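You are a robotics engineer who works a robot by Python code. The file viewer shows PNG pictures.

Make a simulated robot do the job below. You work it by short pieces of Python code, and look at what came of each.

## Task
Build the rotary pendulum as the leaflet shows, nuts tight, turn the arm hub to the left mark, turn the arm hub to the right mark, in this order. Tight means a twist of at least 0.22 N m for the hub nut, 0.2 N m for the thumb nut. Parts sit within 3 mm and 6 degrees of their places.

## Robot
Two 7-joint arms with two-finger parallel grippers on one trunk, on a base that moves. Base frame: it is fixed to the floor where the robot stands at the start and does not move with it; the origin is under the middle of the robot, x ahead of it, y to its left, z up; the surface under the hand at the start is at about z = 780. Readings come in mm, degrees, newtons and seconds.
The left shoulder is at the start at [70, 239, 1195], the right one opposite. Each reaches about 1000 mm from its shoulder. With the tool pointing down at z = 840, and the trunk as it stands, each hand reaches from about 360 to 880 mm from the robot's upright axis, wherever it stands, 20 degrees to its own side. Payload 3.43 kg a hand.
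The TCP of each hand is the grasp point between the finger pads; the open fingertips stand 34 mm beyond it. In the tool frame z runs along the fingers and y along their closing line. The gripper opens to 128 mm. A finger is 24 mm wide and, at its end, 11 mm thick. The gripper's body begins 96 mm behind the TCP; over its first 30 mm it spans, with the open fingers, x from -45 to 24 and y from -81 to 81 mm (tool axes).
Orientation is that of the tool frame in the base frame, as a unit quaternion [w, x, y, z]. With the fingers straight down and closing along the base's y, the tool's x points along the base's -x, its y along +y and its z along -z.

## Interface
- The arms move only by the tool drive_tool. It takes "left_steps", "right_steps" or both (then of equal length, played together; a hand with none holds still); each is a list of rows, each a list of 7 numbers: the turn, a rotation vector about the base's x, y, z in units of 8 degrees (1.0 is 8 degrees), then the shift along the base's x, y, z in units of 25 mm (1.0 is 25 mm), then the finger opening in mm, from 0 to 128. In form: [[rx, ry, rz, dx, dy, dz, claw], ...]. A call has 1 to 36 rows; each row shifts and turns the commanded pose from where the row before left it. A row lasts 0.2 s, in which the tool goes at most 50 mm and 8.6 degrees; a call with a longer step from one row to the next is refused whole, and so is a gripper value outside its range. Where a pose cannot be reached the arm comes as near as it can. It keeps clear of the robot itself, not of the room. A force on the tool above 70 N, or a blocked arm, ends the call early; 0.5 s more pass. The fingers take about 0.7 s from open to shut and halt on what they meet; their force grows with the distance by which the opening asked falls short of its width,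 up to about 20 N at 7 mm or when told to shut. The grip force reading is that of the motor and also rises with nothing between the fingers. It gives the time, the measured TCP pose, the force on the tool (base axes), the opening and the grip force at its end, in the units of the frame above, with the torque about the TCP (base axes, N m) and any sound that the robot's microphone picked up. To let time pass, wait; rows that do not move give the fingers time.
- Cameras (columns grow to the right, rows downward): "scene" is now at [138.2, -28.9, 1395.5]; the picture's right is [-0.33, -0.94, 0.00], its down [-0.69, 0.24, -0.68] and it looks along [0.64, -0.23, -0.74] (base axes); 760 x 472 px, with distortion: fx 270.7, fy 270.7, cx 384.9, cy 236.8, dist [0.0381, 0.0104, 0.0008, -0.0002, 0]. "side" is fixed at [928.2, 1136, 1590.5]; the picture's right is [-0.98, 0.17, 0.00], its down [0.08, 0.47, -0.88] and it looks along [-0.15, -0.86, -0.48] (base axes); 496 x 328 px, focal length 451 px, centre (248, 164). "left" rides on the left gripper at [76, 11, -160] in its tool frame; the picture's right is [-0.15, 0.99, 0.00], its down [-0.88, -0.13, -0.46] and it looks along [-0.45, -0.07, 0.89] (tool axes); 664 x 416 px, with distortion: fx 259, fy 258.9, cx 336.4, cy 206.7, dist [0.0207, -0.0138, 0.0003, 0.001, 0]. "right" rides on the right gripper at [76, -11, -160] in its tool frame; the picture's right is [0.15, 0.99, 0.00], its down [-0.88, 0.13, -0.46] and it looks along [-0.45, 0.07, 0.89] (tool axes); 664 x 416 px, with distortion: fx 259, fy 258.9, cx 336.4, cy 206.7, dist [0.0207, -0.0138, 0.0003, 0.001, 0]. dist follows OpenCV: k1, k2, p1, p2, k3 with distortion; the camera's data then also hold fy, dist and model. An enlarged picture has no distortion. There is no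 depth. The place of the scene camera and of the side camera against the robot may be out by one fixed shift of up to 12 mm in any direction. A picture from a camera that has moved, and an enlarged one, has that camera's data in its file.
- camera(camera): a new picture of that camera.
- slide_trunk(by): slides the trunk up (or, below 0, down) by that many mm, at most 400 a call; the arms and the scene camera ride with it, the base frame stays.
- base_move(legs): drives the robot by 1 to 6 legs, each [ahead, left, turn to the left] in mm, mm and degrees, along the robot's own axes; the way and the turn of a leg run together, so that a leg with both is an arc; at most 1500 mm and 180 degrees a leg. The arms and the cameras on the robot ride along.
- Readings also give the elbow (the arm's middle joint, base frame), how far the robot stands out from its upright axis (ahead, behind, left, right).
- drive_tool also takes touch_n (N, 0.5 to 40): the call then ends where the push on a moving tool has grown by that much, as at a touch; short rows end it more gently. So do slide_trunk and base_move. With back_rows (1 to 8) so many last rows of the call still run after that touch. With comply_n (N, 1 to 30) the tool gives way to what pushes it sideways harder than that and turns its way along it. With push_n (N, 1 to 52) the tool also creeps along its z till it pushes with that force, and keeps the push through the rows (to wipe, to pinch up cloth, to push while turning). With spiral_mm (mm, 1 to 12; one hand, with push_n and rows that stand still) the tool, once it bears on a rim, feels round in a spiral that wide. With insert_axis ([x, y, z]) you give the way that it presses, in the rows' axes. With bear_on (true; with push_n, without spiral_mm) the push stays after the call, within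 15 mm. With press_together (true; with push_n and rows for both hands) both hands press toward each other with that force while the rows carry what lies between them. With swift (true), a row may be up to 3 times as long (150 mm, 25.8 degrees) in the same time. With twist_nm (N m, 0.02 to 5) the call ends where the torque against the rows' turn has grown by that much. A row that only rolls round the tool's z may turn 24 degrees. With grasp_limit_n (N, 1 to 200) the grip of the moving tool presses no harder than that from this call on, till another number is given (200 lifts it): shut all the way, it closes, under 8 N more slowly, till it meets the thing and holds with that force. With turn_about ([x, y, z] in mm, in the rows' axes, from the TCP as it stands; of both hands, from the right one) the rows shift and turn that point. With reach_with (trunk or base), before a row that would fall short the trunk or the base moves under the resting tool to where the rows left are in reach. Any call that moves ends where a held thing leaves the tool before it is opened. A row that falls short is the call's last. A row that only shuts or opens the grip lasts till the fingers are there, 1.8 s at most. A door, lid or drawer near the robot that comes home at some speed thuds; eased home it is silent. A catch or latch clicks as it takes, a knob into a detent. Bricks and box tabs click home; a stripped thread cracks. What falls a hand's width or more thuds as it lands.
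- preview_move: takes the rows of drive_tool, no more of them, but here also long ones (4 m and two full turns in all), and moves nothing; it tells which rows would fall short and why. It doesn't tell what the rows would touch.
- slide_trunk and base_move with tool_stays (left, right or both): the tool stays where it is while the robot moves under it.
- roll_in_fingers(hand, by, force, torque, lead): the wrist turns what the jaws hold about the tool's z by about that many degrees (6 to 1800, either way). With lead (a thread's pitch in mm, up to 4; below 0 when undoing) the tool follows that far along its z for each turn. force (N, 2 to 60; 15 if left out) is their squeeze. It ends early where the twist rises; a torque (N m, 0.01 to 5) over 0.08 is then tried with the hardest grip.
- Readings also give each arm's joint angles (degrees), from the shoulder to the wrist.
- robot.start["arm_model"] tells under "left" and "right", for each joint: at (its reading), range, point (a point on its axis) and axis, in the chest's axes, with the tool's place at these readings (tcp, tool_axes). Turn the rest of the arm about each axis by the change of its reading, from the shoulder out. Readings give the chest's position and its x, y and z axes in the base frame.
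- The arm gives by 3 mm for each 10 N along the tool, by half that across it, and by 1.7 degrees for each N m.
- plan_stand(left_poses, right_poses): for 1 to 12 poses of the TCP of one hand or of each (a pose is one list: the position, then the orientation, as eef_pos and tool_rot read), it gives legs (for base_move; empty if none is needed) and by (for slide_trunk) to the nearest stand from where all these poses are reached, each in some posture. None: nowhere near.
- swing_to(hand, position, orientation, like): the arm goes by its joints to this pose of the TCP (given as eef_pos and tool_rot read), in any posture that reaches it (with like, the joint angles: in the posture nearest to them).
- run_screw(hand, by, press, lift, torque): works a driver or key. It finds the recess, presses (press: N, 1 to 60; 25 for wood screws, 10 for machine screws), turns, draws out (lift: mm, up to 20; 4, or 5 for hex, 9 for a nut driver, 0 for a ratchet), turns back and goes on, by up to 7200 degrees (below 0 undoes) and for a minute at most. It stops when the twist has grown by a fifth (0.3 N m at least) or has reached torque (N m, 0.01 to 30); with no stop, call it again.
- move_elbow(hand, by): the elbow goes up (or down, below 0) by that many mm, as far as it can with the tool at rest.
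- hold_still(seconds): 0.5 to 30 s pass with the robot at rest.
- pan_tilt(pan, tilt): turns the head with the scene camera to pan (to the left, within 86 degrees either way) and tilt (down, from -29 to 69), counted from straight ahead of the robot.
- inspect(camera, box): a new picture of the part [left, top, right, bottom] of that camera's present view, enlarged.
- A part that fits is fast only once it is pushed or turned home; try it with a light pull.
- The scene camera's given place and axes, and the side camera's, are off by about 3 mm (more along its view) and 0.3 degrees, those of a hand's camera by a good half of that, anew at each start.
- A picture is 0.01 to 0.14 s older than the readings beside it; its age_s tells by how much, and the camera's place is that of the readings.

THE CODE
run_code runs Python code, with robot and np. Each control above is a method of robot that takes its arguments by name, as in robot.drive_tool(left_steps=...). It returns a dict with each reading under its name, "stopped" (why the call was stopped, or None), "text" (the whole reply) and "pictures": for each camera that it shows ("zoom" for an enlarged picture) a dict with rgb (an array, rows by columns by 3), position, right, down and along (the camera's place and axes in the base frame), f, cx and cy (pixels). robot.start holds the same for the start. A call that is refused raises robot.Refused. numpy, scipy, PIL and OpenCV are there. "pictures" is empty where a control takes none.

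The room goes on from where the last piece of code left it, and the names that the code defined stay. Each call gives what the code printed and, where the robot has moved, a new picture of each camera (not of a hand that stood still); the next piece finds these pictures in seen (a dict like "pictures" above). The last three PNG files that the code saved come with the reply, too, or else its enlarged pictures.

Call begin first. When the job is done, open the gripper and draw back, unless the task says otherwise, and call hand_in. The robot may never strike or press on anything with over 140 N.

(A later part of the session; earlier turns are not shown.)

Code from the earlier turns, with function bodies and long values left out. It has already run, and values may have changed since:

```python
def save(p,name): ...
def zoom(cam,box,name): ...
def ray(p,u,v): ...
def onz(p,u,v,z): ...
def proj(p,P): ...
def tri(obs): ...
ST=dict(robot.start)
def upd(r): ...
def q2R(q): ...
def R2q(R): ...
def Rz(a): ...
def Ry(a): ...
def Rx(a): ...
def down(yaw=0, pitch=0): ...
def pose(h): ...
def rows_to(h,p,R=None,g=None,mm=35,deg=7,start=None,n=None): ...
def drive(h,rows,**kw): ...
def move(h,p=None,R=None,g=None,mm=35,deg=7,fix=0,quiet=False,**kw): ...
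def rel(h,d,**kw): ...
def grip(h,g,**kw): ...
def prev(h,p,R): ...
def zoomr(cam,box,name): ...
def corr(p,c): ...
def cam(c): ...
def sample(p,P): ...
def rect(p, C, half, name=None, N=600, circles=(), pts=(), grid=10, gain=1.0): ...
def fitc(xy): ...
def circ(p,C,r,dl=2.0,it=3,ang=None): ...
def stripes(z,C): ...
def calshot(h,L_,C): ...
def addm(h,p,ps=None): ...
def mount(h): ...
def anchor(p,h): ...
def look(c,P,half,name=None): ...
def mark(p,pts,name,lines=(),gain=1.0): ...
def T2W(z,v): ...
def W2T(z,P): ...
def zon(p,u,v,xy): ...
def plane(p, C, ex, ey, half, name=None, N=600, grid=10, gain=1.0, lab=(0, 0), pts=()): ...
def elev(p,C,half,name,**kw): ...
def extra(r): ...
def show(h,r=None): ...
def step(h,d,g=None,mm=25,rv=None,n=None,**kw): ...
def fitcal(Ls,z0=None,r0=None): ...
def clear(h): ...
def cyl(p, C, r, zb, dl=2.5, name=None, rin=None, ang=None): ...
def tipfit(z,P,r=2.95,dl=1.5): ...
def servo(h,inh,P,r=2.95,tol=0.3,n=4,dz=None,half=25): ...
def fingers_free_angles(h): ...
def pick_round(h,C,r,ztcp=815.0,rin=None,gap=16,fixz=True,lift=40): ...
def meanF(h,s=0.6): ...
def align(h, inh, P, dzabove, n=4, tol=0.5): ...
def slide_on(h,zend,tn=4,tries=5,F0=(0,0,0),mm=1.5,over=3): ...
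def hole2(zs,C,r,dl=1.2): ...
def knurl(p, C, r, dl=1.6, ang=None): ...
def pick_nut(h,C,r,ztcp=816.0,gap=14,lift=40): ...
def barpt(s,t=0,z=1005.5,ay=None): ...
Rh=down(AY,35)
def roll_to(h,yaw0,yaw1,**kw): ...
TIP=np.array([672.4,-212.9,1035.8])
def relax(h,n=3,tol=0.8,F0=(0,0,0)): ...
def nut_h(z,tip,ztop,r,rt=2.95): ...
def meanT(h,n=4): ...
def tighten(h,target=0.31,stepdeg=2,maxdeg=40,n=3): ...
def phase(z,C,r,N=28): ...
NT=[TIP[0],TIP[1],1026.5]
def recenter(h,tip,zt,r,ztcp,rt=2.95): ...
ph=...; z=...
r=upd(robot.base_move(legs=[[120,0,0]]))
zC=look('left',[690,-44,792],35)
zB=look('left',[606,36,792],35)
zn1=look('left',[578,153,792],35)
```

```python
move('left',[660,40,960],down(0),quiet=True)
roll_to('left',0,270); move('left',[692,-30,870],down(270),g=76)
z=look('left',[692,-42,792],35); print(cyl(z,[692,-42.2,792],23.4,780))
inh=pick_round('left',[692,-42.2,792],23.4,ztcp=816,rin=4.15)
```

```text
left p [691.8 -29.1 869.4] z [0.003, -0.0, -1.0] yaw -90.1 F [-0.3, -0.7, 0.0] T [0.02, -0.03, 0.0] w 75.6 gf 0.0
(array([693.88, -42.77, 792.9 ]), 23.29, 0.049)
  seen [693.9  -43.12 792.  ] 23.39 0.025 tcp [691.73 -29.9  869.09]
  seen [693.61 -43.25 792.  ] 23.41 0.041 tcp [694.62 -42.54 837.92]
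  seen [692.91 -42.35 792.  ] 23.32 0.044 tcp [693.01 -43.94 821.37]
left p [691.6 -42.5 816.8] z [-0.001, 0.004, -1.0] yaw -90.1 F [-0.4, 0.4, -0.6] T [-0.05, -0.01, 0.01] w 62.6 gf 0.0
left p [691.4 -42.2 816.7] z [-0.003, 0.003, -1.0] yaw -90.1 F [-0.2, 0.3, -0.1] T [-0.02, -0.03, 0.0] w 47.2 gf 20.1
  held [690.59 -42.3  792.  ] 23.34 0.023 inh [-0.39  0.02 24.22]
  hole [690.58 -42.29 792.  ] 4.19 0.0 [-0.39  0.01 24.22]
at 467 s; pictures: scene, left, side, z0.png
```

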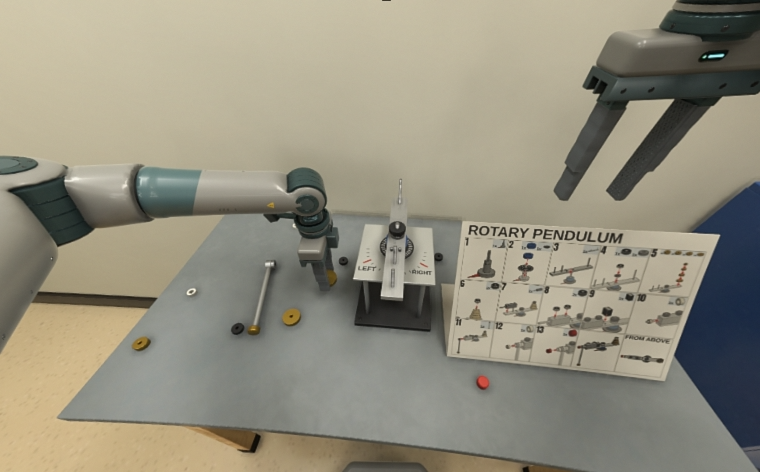

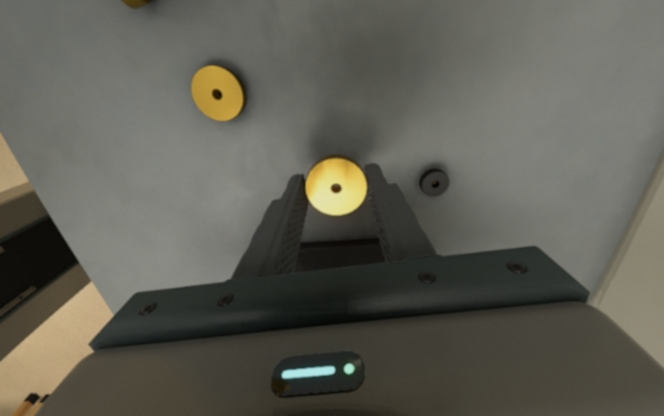

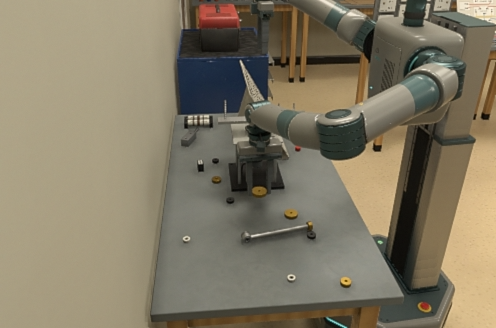

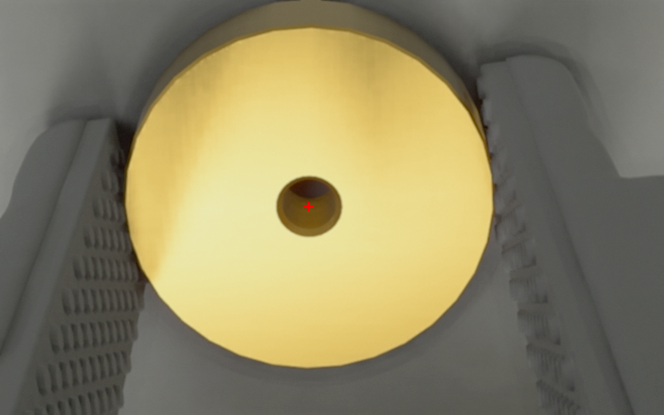

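```python
inb=inh+[0,0,12]
LT=barpt(-100,0,1071); print(LT)
move('left',[700,-20,1160],down(270),quiet=True)
Rb=down(270)
move('left',LT+[0,-34,40]-Rb.apply(inb),Rb,quiet=True)
move('left',LT+[0,-34,12]-Rb.apply(inb),Rb,mm=10)
zT1=look('left',LT-[0,0,25],40,'z0.png')
zT1r=look('right',LT-[0,0,20],40,'z1.png')
_=rect(zT1,LT,12,'z2.png',grid=2)
F0=meanF('left',1); print(F0)
```

```text
[ 772.07 -220.99 1071.  ]
left p [ 771.5 -257.1 1120.5] z [0.0, 0.0, -1.0] yaw -90.2 F [0.5, -0.2, -1.4] T [0.0, 0.0, 0.0] w 47.2 gf 19.4
[-0.14 -0.05 -1.7 ]
at 473 s; pictures: scene, left, side, z0.png, z1.png, z2.png
```

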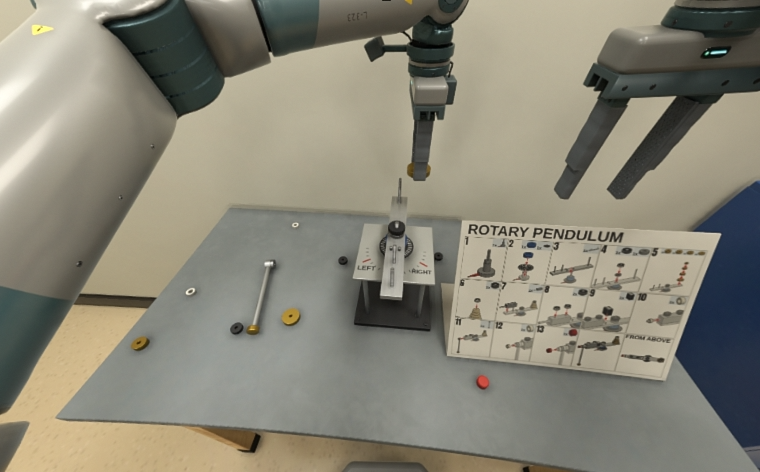

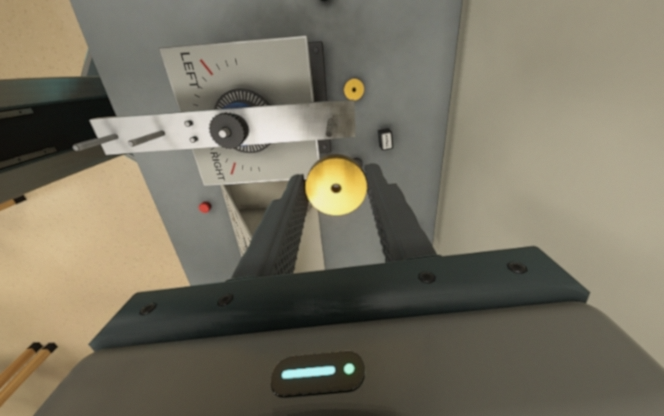

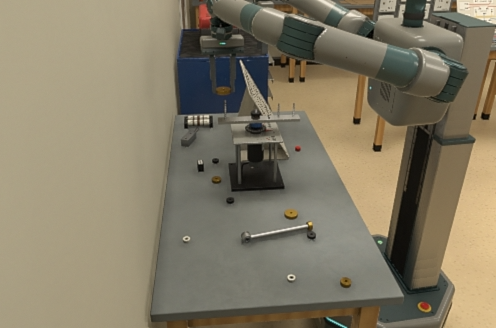

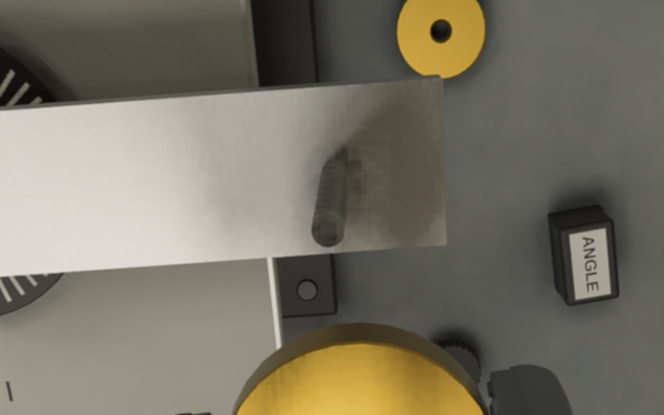

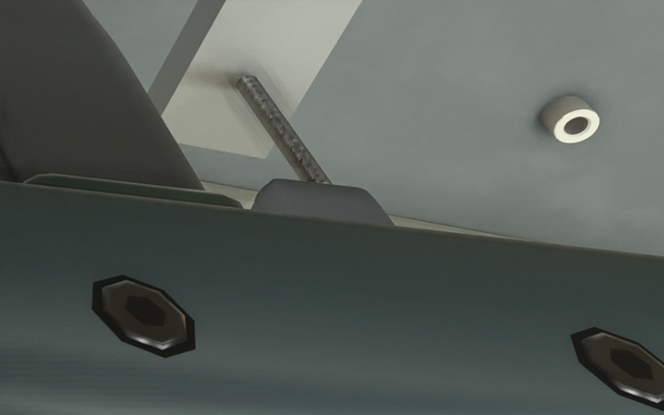

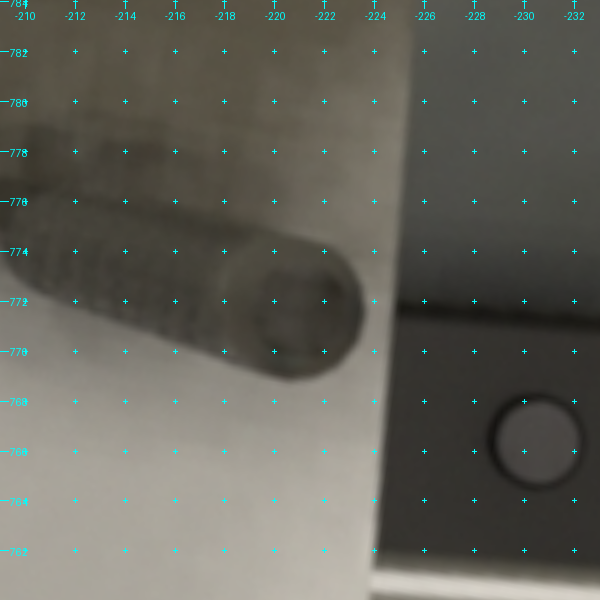

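```python
LT=np.array([771.9,-221.0,1071.])
def align(h,inh,P,dzabove,n=6,tol=0.55):
    for i in range(n):
        z=look(h,P,30); H=T2W(z,inh); d=np.array(P)+[0,0,dzabove]-H
        print('  align d',d)
        if np.linalg.norm(d[:2])<tol and abs(d[2])<1.5: break
        step(h,d*(0.9 if np.linalg.norm(d)>3 else 0.55),mm=3 if np.linalg.norm(d)<15 else 6)
    return z
z=align('left',inb,LT,3)
ok=slide_on('left',1005.5+inb[2],F0=F0); print(ok)
z=look('left',LT-[0,0,40],40,'z0.png')
z=look('side',LT-[0,0,40],50,'z1.png')
```

```text
align d [ 0.03 36.39 -9.92]
  align d [ 0.69  3.22 -2.21]
  align d [ 0.11 -0.16 -0.79]
   >> stopped in row 29 (left hand): the force on the tool changed by as much as was asked; the commanded pose now lies on the row's line, as far along as the tool got
  at [ 771.7 -220.1 1042.3] to go 0.6 F [-0.3   0.13  1.86]
True
at 483 s; pictures: scene, left, side, z0.png, z1.png
```

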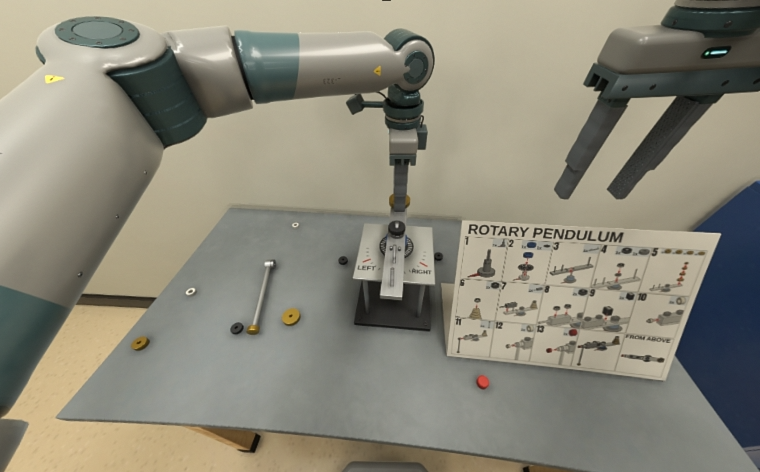

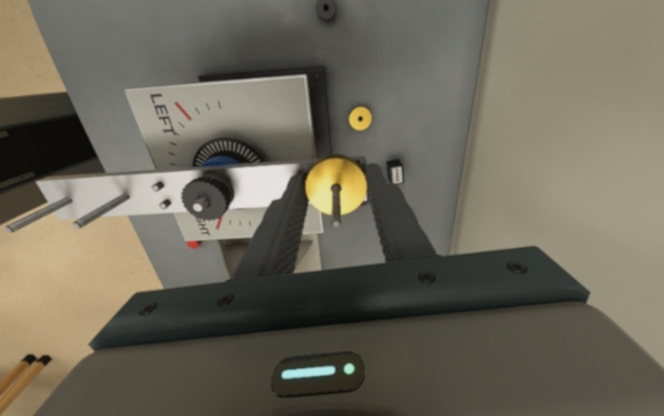

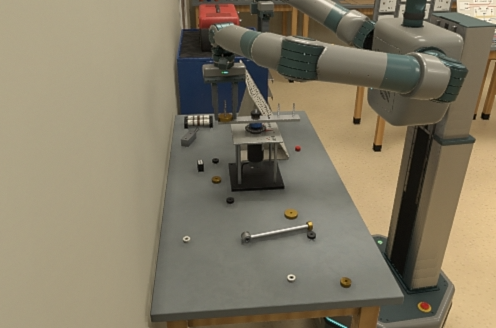

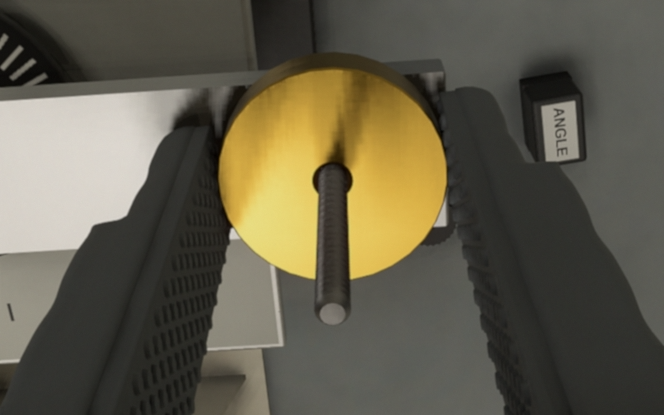

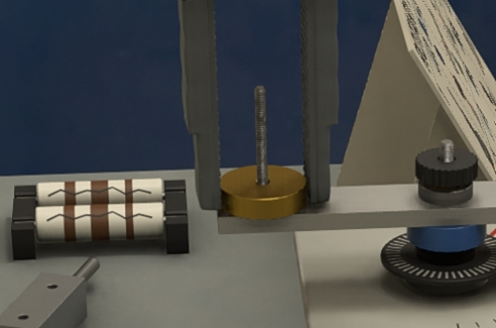

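```python
zD=look('left',[808,-204,792],30); _=rect(zD,[808,-204,792],30,'z1.png')
grip('left',64); step('left',[0,0,100],mm=15)
z=look('left',LT,30); print('tip',circ(z,LT,2.0,1.0))
move('left',[660,10,1140],down(270),quiet=True)
move('left',[607,45,870],down(270),g=70)
inh=pick_round('left',[607.4,36,792],20.0,ztcp=816,rin=4.15)
```

```text
left p [ 772.  -220.2 1042.2] z [-0.003, 0.003, -1.0] yaw -90.2 F [-1.2, 0.2, -0.3] T [-0.01, -0.04, 0.01] w 64.2 gf 0.0
tip (array([ 771.57, -220.99, 1071.  ]), 2.0, 0.0)
left p [608.3  45.5 871.1] z [-0.001, 0.001, -1.0] yaw -90.1 F [0.3, 0.5, -0.2] T [-0.01, 0.03, 0.02] w 70.1 gf 0.0
  seen [607.7   35.32 792.  ] 19.97 0.007 tcp [608.7   44.69 871.34]
  seen [607.63  36.12 792.  ] 19.84 0.006 tcp [606.69  34.03 836.06]
  seen [608.17  36.99 792.  ] 19.86 0.048 tcp [609.09  37.6  823.01]
left p [607.4  35.7 816.3] z [-0.003, 0.003, -1.0] yaw -90.1 F [-0.4, -0.3, 0.1] T [-0.03, 0.02, -0.01] w 56.2 gf 0.0
left p [607.3  35.6 816.2] z [-0.004, 0.004, -1.0] yaw -90.2 F [0.2, -0.1, -0.3] T [-0.03, -0.01, 0.0] w 39.9 gf 19.8
  held [607.53  36.43 792.  ] 19.88 0.008 inh [ 0.56 -0.01 23.85]
  hole [607.54  36.42 792.  ] 4.18 0.0 [ 0.55  0.01 23.85]
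at 496 s; pictures: scene, left, side, z1.png, z0.png
```

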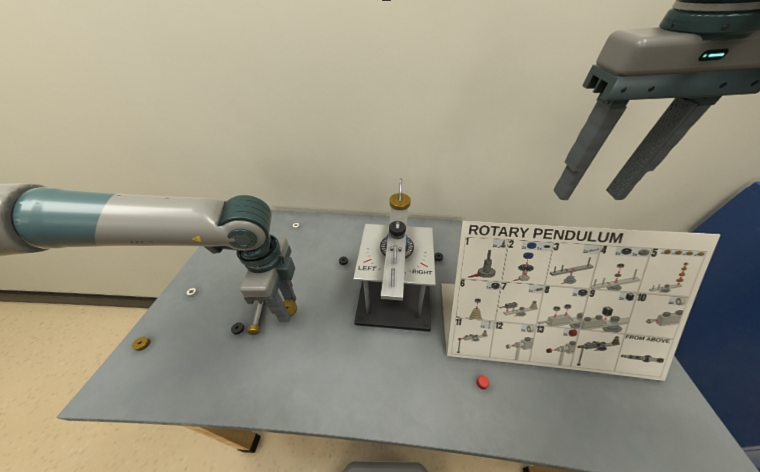

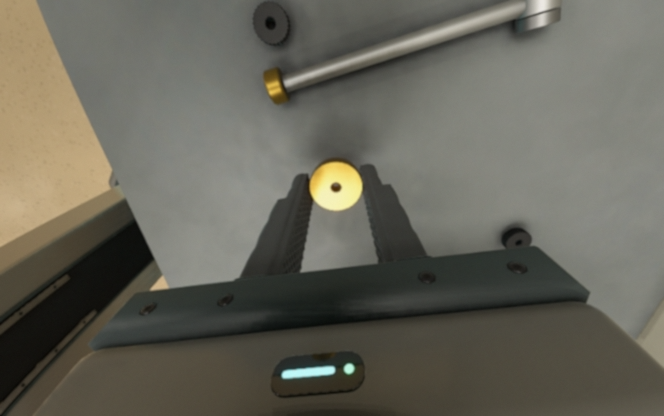

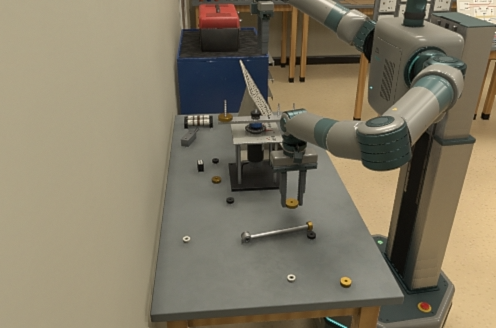

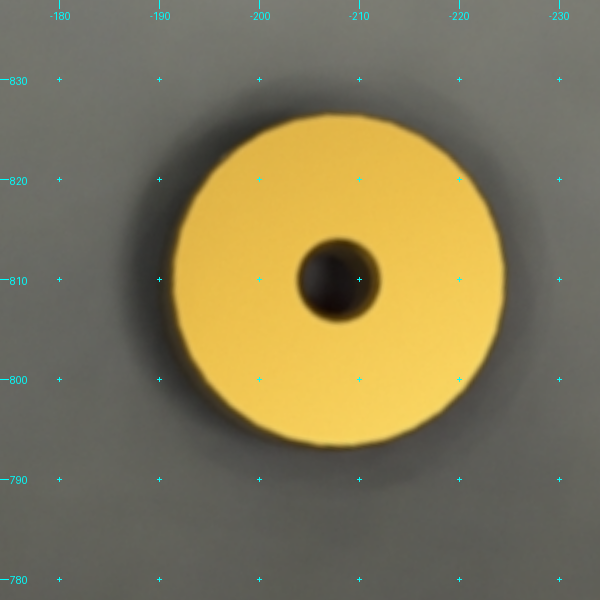

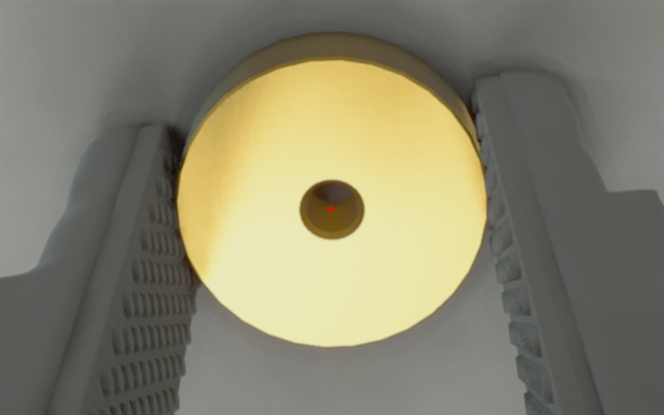

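```python
def place_on(h,inb,P,zrest,Rb,r,tipr=2.0,g=None,tn=4):
    off=Rb.apply([-(r+9),0,0])
    move(h,P+off+[0,0,45]-Rb.apply(inb),Rb,quiet=True)
    move(h,P+off+[0,0,10]-Rb.apply(inb),Rb,mm=10,quiet=True)
    F0=meanF(h,1); z=look(h,P,30); Ct,r1,e=circ(z,P,tipr,1.5); print('  tip',Ct,r1,e,'F0',F0)
    if abs(r1-tipr)<0.3 and np.linalg.norm(Ct-P)<1.5: P=0.6*P+0.4*Ct
    elif np.linalg.norm(Ct-P)>=1.5: print('DOUBT'); save(z,'z0.png'); return False
    z=align(h,inb,P,3)
    return slide_on(h,zrest+inb[2],F0=F0,tn=tn)
zA=look('side',[545,345,786],40); _=rect(zA,[545,345,792],30,'z2.png')
move('left',[640,20,1160],down(270),quiet=True)
LT=np.array([771.7,-221.0,1071.])
ok=place_on('left',inh+[0,0,12],LT,1017.5,down(270),20); print(ok)
z=look('side',LT-[0,0,40],50,'z1.png')
```

```text
tip [ 771.8  -221.27 1071.  ] 2.23 0.083 F0 [-0.07  0.02 -1.43]
  align d [-1.01 26.87 -9.12]
  align d [-0.66  5.2  -0.51]
  align d [ 0.38 -0.62 -0.33]
  align d [ 0.42 -0.74 -0.54]
  align d [-0.34  0.8   0.06]
  align d [ 0.84  0.78 -0.7 ]
   >> stopped in row 25 (left hand): the force on the tool changed by as much as was asked; the commanded pose now lies on the row's line, as far along as the tool got
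  at [ 772.1 -221.8 1053.7] to go 0.4 F [0.03 0.58 1.4 ]
True
at 515 s; pictures: scene, left, side, z2.png, z1.png
```

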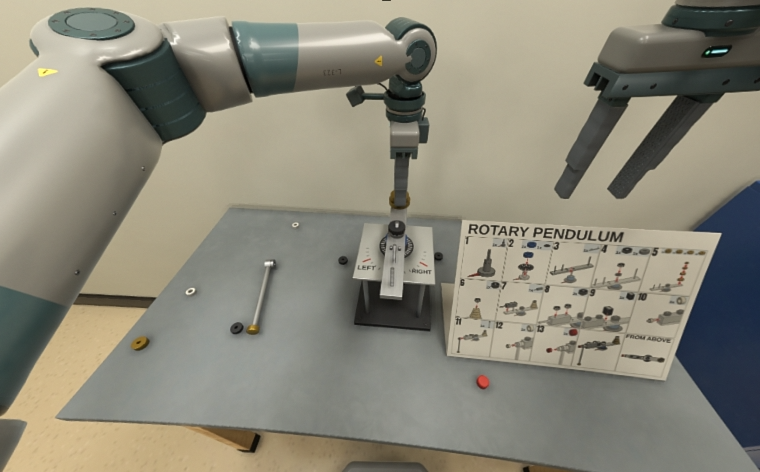

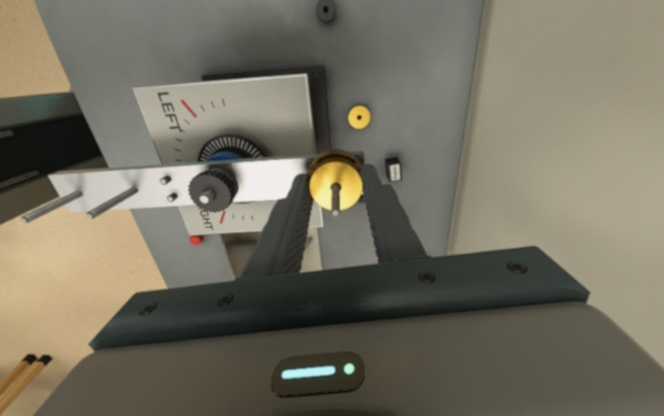

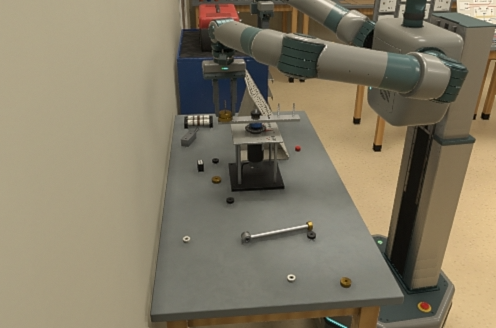

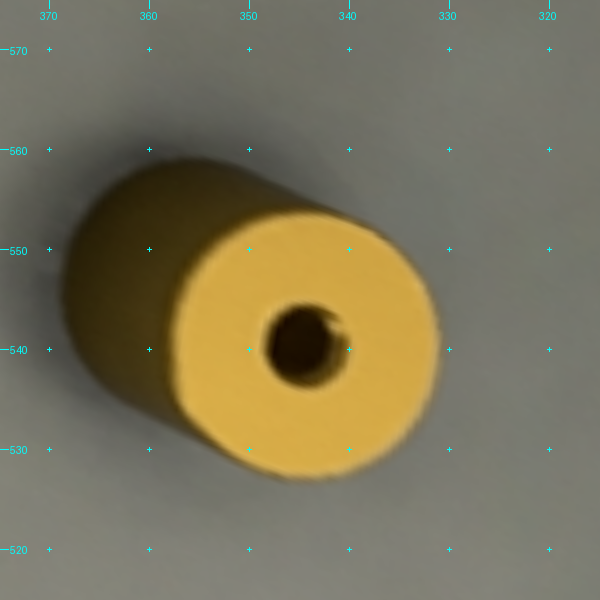

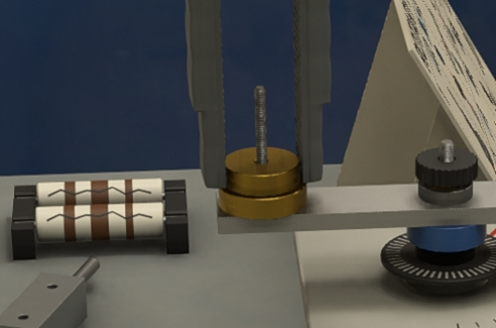

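```python
f=anchor(cam('left'),'left')
print('platform',onz(f,305,73,955.3),onz(f,322,231,955.3),onz(f,134,87,955.3))
print('base',onz(f,325,67,792), 'table edge',onz(f,483,5,780),onz(f,450,248,780))
grip('left',56); step('left',[0,0,100],mm=15)
move('left',[800,-60,1130],down(270),quiet=True)
f=anchor(cam('left'),'left'); save(f,'z0.png')
RD=down(225,25); print(RD.apply([0,0,1]),RD.apply([1,0,0]))
D=np.array([810,-208,786.])
move('left',[830,-40,1050],RD)
prev('left',D-RD.apply([0,0,120]),RD)
prev('left',D-RD.apply([0,0,24]),RD)
```

```text
platform [ 756.25 -139.91  955.3 ] [ 742.69 -303.7   955.3 ] [ 601.65 -128.22  955.3 ]
base [ 768.61 -132.98  792.  ] table edge [988.87 -92.45 780.  ] [ 964.38 -489.02  780.  ]
left p [ 772.5 -222.  1053.7] z [0.0, 0.003, -1.0] yaw -90.2 F [0.5, 0.1, -0.1] T [-0.04, 0.01, 0.0] w 55.8 gf 0.0
[-0.3  -0.3  -0.91] [ 0.64  0.64 -0.42]
left p [ 829.4  -37.2 1049. ] z [-0.304, -0.301, -0.904] yaw -134.6 F [1.0, -0.8, 0.0] T [-0.01, -0.02, -0.02] w 55.8 gf 0.1
every row is in reach
every row is in reach
at 521 s; pictures: scene, left, side, z0.png
```

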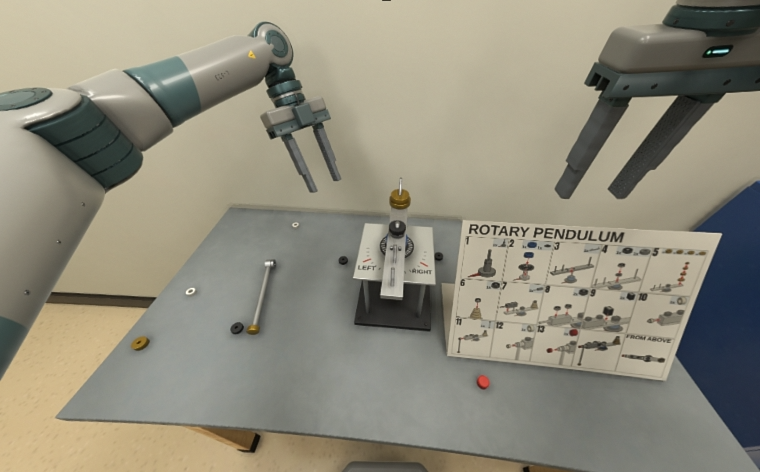

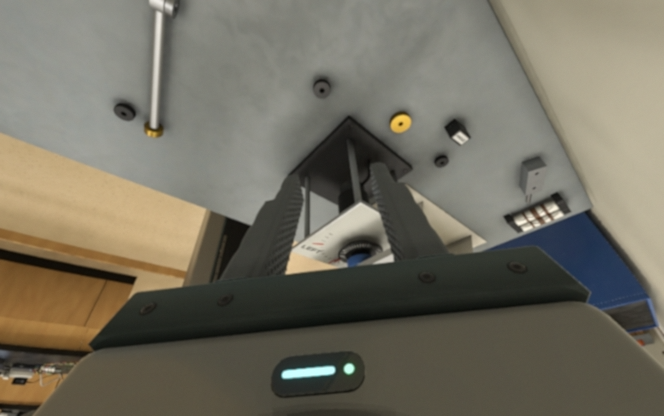

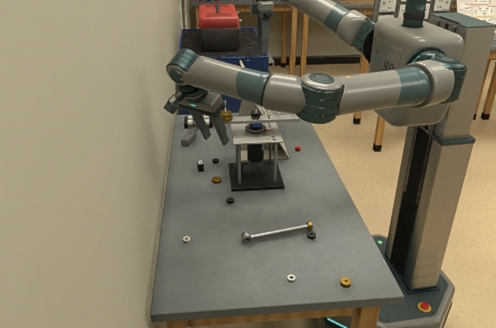

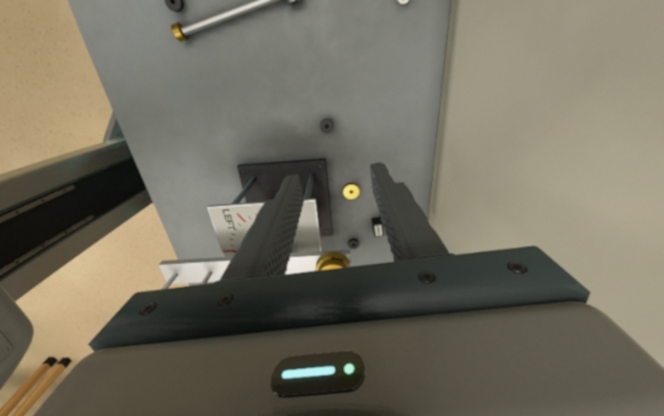

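```python
RD=down(215,25); D=np.array([810,-208,788.]); gp=np.array([4,0,30.5])
PD=D-RD.apply(gp); print(PD)
move('left',[865,-90,990],RD,mm=20,quiet=True)
move('left',PD-RD.apply([0,0,110]),RD,mm=10,touch_n=5); print(ST['left_elbow'])
move('left',PD-RD.apply([0,0,40]),RD,mm=5,touch_n=5); print(ST['left_elbow'])
z=look('left',D,30); C,r1,e=circ(z,[810,-208,792],16.5,2.5); print(C,r1,e); mark(z,[C],'z0.png')
zs=look('side',[800,-170,930],170,'z1.png')
zs=look('scene',[800,-170,930],170,'z2.png')
```

```text
[ 817.59 -202.69  817.33]
   >> stopped in row 2 (left hand): the force on the tool changed by as much as was asked; the commanded pose now lies on the row's line, as far along as the tool got
left p [867.6 -97.3 985.9] z [-0.309, -0.254, -0.917] yaw -144.0 F [-2.0, 0.5, -0.5] T [-0.05, -0.1, 0.08] w 55.8 gf 0.0
[622.6, 96.9, 1195.3]
left p [ 829.7 -191.8  853.8] z [-0.349, -0.241, -0.905] yaw -145.0 F [0.3, 0.4, 0.0] T [0.03, -0.01, -0.04] w 55.8 gf 0.0
[621.4, 37.8, 1121.4]
[ 810.72 -207.33  792.  ] 16.46 0.014
at 531 s; pictures: scene, left, side, z0.png, z1.png, z2.png
```

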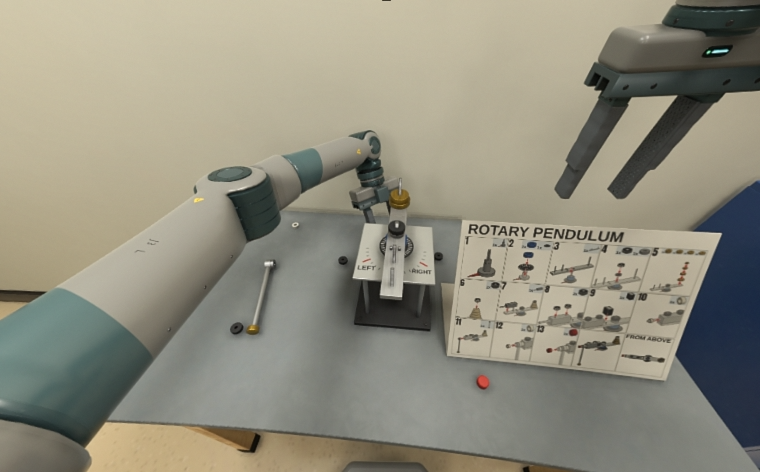

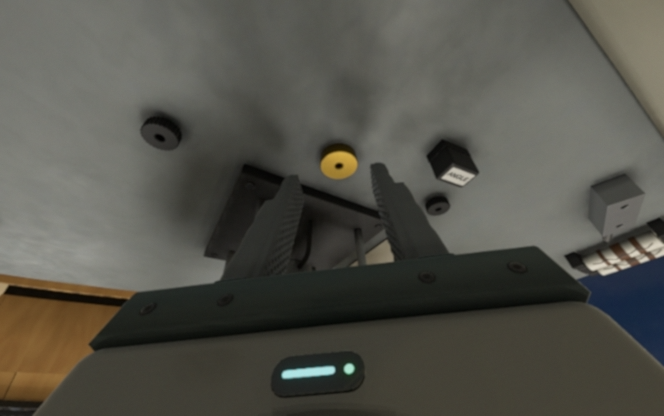

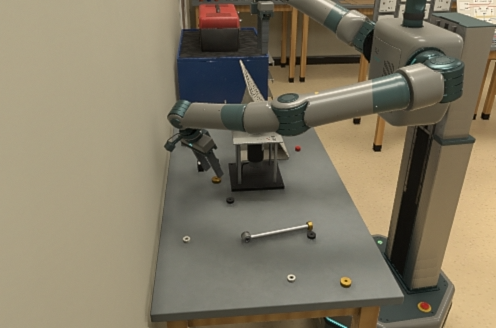

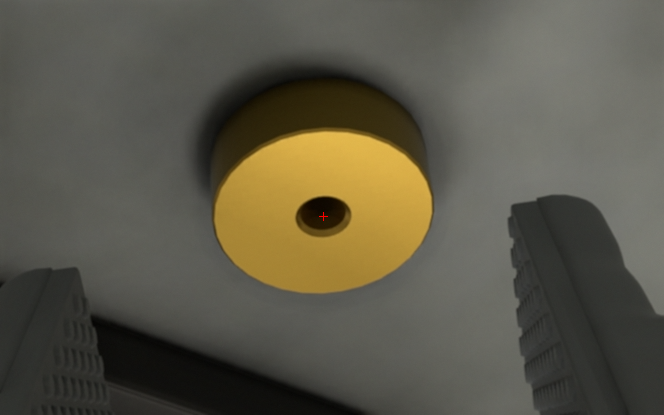

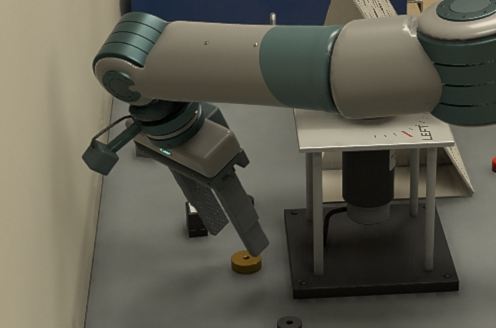

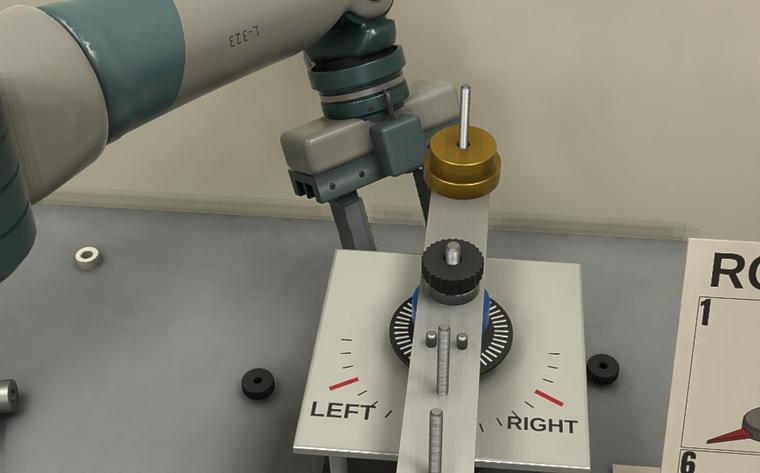

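```python
D=np.array([C[0],C[1],788.]); d=D-T2W(z,gp); print(d)
step('left',d-RD.apply([0,0,10]),g=50,mm=4,touch_n=4); show('left')
z=look('left',D,30); C,r1,e=circ(z,C,16.5,2.5); print(C,r1,e)
D=np.array([C[0],C[1],788.]); d=D-T2W(z,gp); print(d)
step('left',d,mm=2,touch_n=3); show('left')
grip('left',0)
z=look('left',D,30); C,r1,e=circ(z,C,16.5,2.0); print(C,r1,e,W2T(z,C)); mark(z,[C],'z0.png'); inD=W2T(z,C); zpick=z['tcp'][2]
step('left',-RD.apply([0,0,25])+[0,0,8],mm=5,touch_n=5); show('left')
z=look('left',D+[0,0,30],30,'z1.png')
```

```text
[-11.28 -11.51 -35.96]
left p [ 820.6 -200.1  825.2] z [-0.35, -0.239, -0.906] yaw -145.1 F [0.0, 0.2, -0.4] T [-0.01, -0.03, 0.02] w 50.2 gf 0.0
[ 811.38 -207.86  792.  ] 16.35 0.009
[-1.73 -2.55 -7.79]
left p [ 818.6 -201.6  816.9] z [-0.35, -0.239, -0.906] yaw -145.1 F [0.2, 0.4, 0.5] T [-0.02, 0.02, -0.02] w 50.2 gf 0.1
left p [ 818.2 -201.8  816.7] z [-0.354, -0.238, -0.904] yaw -145.2 F [1.5, -0.2, 2.6] T [-0.04, 0.0, -0.02] w 33.0 gf 20.1
[ 810.71 -207.4   792.  ] 16.34 0.004 [ 2.24  0.03 27.41]
left p [ 825.1 -195.4  847.2] z [-0.355, -0.236, -0.904] yaw -145.3 F [0.0, -0.8, -1.3] T [0.03, -0.05, -0.01] w 33.0 gf 20.4
at 538 s; pictures: scene, left, side, z0.png, z1.png
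```

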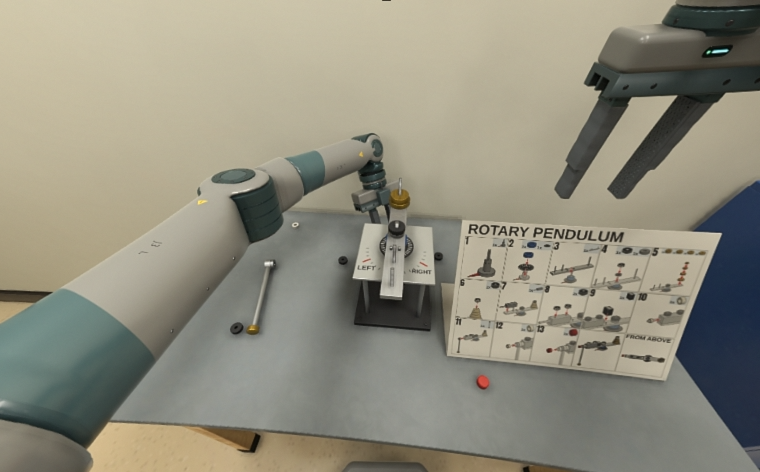

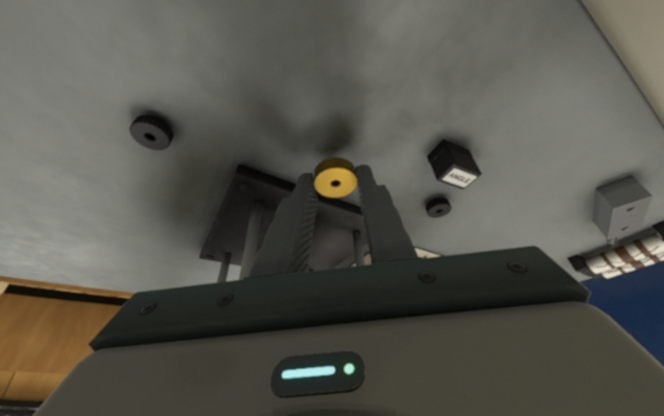

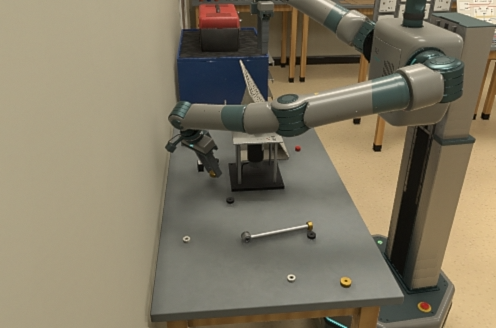

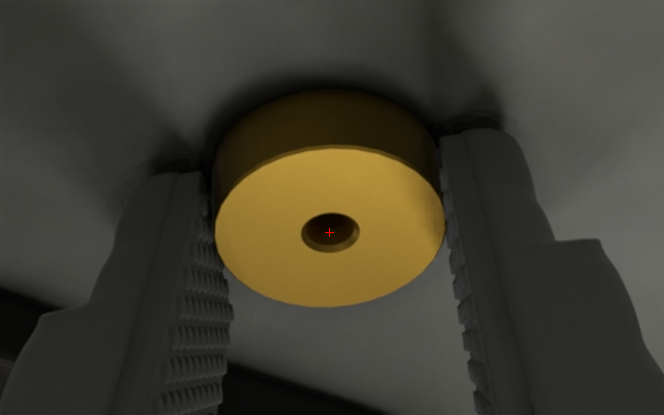

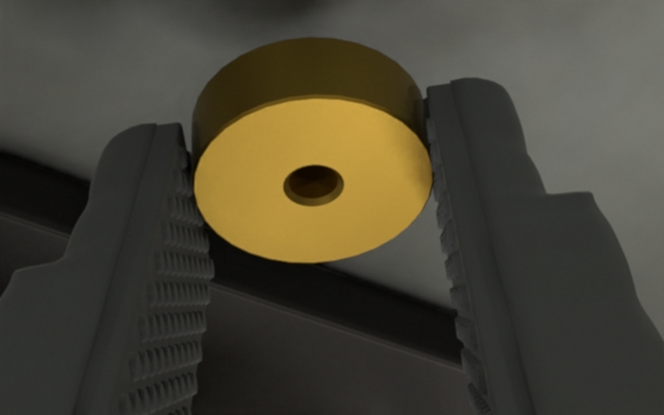

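```python
move('left',[833,-160,845],RD,mm=5,touch_n=4)
move('left',[830,-40,845],RD,mm=5,touch_n=4)
move('left',[750,30,835],RD,mm=15)
step('left',[0,0,zpick-2-pose('left')[0][2]],mm=1.5,touch_n=2.5); show('left')
z=look('left',[742,25,790],30); CD=T2W(z,inD); print(CD)
grip('left',52); step('left',-RD.apply([0,0,50]),mm=10)
move('left',[CD[0],CD[1]+8,870],down(270),g=60)
z=look('left',[CD[0],CD[1],792],30); CD,r1,e=circ(z,[CD[0],CD[1],792],16.4,3); print(CD,r1,e)
inh=pick_round('left',CD,16.4,ztcp=816,rin=4.15)
```

```text
left p [ 835.6 -159.6  846.6] z [-0.347, -0.244, -0.906] yaw -145.0 F [0.0, -0.4, -0.2] T [0.01, -0.03, 0.0] w 33.0 gf 19.7
left p [829.8 -39.4 843.3] z [-0.346, -0.246, -0.905] yaw -145.0 F [-0.7, 0.5, -1.1] T [0.01, -0.02, 0.02] w 33.0 gf 19.7
left p [748.3  29.9 835.8] z [-0.348, -0.246, -0.905] yaw -144.7 F [0.1, 1.0, -1.1] T [0.0, 0.01, 0.02] w 33.0 gf 20.0
   >> stopped in row 14 (left hand): the force on the tool changed by as much as was asked; the commanded pose now lies on the row's line, as far along as the tool got
left p [750.5  30.  819.9] z [-0.35, -0.235, -0.907] yaw -145.1 F [0.0, -0.6, -0.2] T [0.03, 0.04, -0.03] w 33.0 gf 19.6
[742.37  24.29 793.58]
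left p [751.3  28.6 818.2] z [-0.347, -0.242, -0.906] yaw -144.5 F [1.5, -0.6, -0.3] T [0.05, -0.01, -0.01] w 52.0 gf 0.0
left p [742.6  31.6 869.7] z [-0.003, -0.0, -1.0] yaw -89.9 F [-0.5, -0.2, -0.2] T [0.04, -0.02, -0.04] w 60.0 gf 0.0
[740.56  24.43 792.  ] 16.47 0.013
  seen [740.56  24.43 792.  ] 16.47 0.008 tcp [742.42  32.46 869.53]
  seen [741.05  23.71 792.  ] 16.45 0.008 tcp [740.94  23.76 838.59]
  seen [741.65  24.31 792.  ] 16.39 0.006 tcp [742.03  23.36 821.49]
left p [741.3  24.7 815.1] z [-0.006, 0.003, -1.0] yaw -90.2 F [0.3, 0.1, 0.7] T [0.01, 0.03, -0.03] w 49.1 gf 0.0
left p [741.2  24.9 815.2] z [-0.004, 0.004, -1.0] yaw -90.2 F [-0.9, 0.0, 0.6] T [0.05, 0.0, 0.03] w 32.9 gf 20.2
  held [740.12  24.08 792.  ] 16.41 0.003 inh [-0.85 -0.03 23.22]
  hole [740.11  24.06 792.  ] 4.18 0.001 [-0.86 -0.04 23.22]
at 562 s; pictures: scene, left, side, z0.png
```

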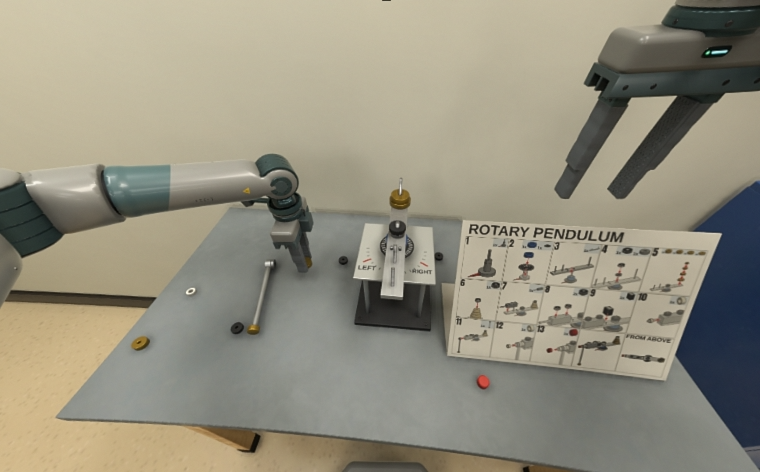

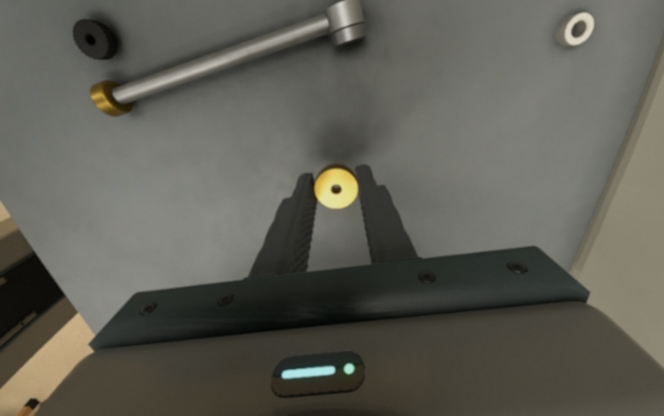

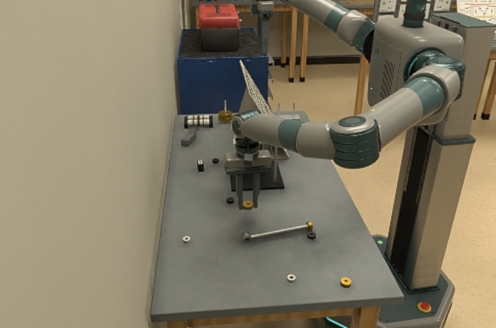

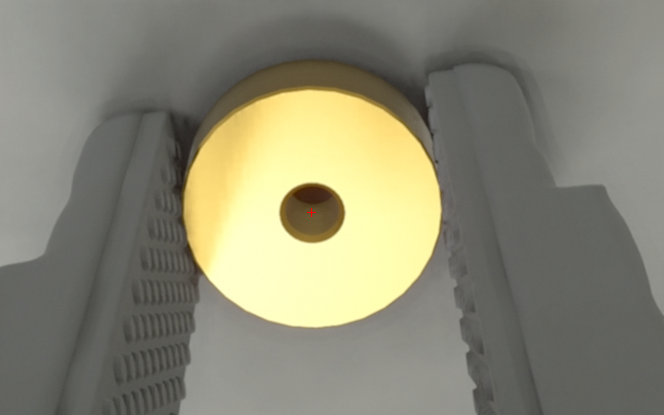

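```python
move('left',[730,10,1160],down(270),quiet=True)
ok=place_on('left',inh+[0,0,12],LT,1029.5,down(270),16.5); print(ok)
if ok:
    grip('left',50); step('left',[0,0,85],mm=15)
    z=look('side',LT-[0,0,40],50,'z1.png')
    move('left',[680,60,1150],down(270),quiet=True)
    move('left',[560,345,1000],down(270),quiet=True)
    move('left',[545,350,870],down(270),g=56)
    z=look('left',[545,345,792],30); _=rect(z,[545,345,792],25,'z2.png',grid=5)
```

```text
tip [ 772.48 -222.1  1071.  ] 2.23 0.101 F0 [-0.17 -0.01 -0.75]
  align d [-0.28 26.53 -3.13]
  align d [ 1.54 -0.3  -0.9 ]
  align d [ 1.52 -0.5  -0.95]
  align d [-0.88 -0.53  0.32]
  align d [-0.97 -0.67  0.31]
  align d [-0.76 -0.25 -0.68]
   >> stopped in row 32 (left hand): the force on the tool changed by as much as was asked; the commanded pose now lies on the row's line, as far along as the tool got
  at [ 772.1 -220.5 1063.3] to go -1.4 F [-0.16  0.11  1.25]
True
left p [ 771.8 -220.7 1063.1] z [-0.003, 0.003, -1.0] yaw -89.6 F [-1.0, -0.4, 0.1] T [0.0, -0.02, 0.03] w 50.1 gf 0.2
left p [545.1 351.1 871.7] z [-0.008, -0.003, -1.0] yaw -89.7 F [-0.1, -0.1, -0.2] T [-0.04, 0.06, -0.01] w 56.0 gf 0.0
at 591 s; pictures: scene, left, side, z1.png, z2.png
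```

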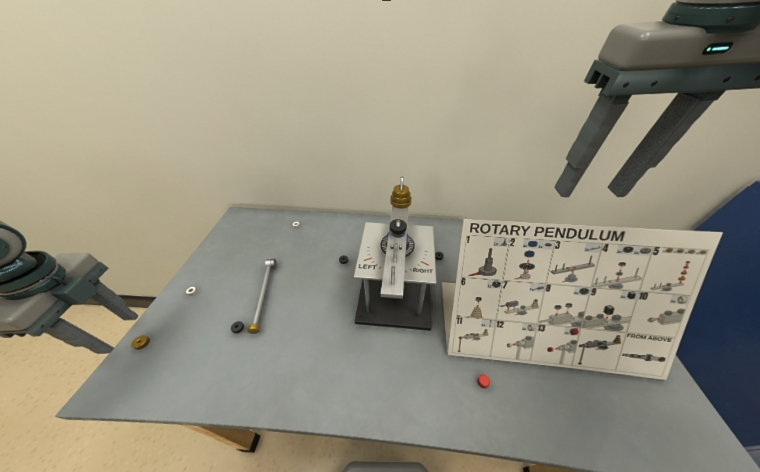

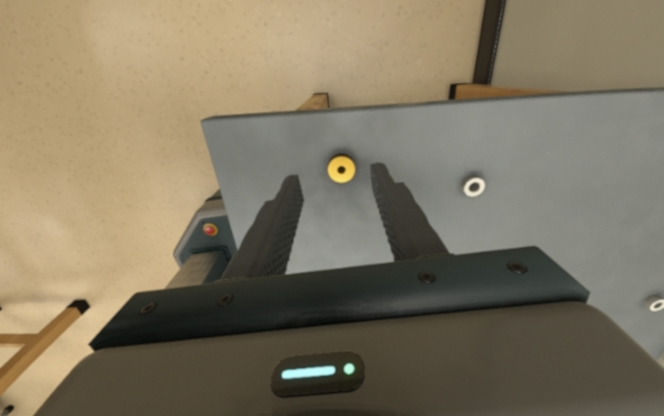

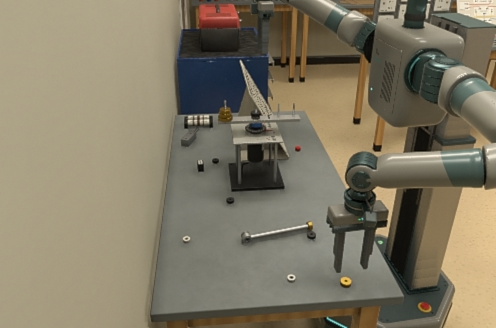

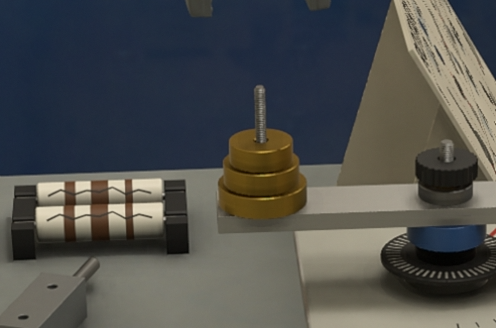

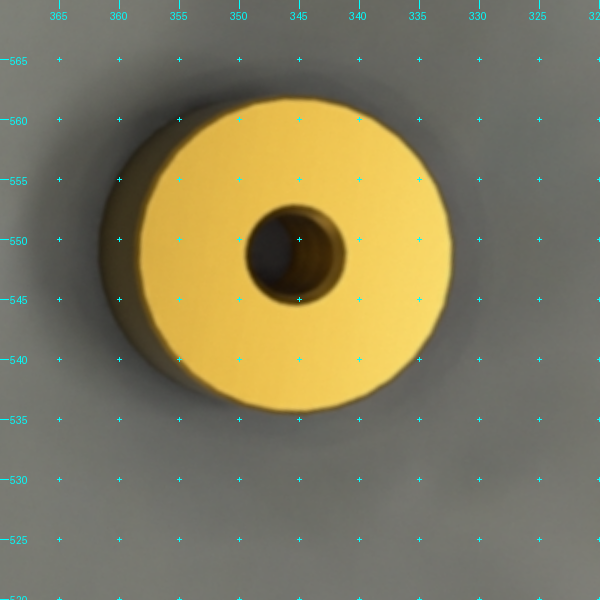

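```python
zW1=look('left',[678,308,788],25); _=rect(zW1,[678,308,788],20,'z2.png',grid=5)
inh=pick_round('left',[548.7,345.3,792],13.0,ztcp=816,rin=4.15)
move('left',[580,300,1050],down(270),quiet=True)
move('left',[700,10,1160],down(270),quiet=True)
ok=place_on('left',inh+[0,0,12],LT,1041,down(270),13); print(ok)
if ok:
    grip('left',44); step('left',[0,0,70],mm=15)
    z=look('side',LT-[0,0,40],50,'z1.png')
```

```text
seen [548.74 345.38 792.  ] 12.99 0.006 tcp [544.98 350.73 871.69]
  seen [548.63 346.53 792.  ] 12.98 0.006 tcp [547.68 346.12 837.25]
  seen [548.23 346.25 792.  ] 12.98 0.005 tcp [549.13 346.22 822.54]
left p [548.5 346.1 816.9] z [-0.001, -0.001, -1.0] yaw -89.7 F [-0.1, -0.2, 0.1] T [0.0, 0.0, -0.01] w 41.8 gf 0.0
left p [548.3 346.2 816.8] z [-0.003, -0.003, -1.0] yaw -89.7 F [0.6, -0.2, 0.0] T [0.0, -0.02, 0.01] w 25.9 gf 19.6
  held [547.78 345.69 792.  ] 13.01 0.007 inh [ 0.07 -0.03 25.08]
  hole [547.78 345.69 792.  ] 4.2 0.0 [ 0.07 -0.03 25.08]
  tip [ 771.75 -221.57 1071.  ] 3.06 0.039 F0 [ 0.28  0.02 -0.56]
  align d [-0.95 23.16 -6.96]
  align d [-0.15  1.55 -0.14]
  align d [-0.09  0.52  0.57]
   >> stopped in row 24 (left hand): the force on the tool changed by as much as was asked; the commanded pose now lies on the row's line, as far along as the tool got
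  at [ 770.9 -222.3 1077.9] to go -0.2 F [-0.7   0.04  0.49]
True
left p [ 771.3 -221.3 1078. ] z [-0.001, -0.001, -1.0] yaw -89.7 F [0.2, 0.4, 0.4] T [0.01, 0.02, 0.01] w 44.2 gf 0.1
at 616 s; pictures: scene, left, side, z2.png, z0.png, z1.png
```

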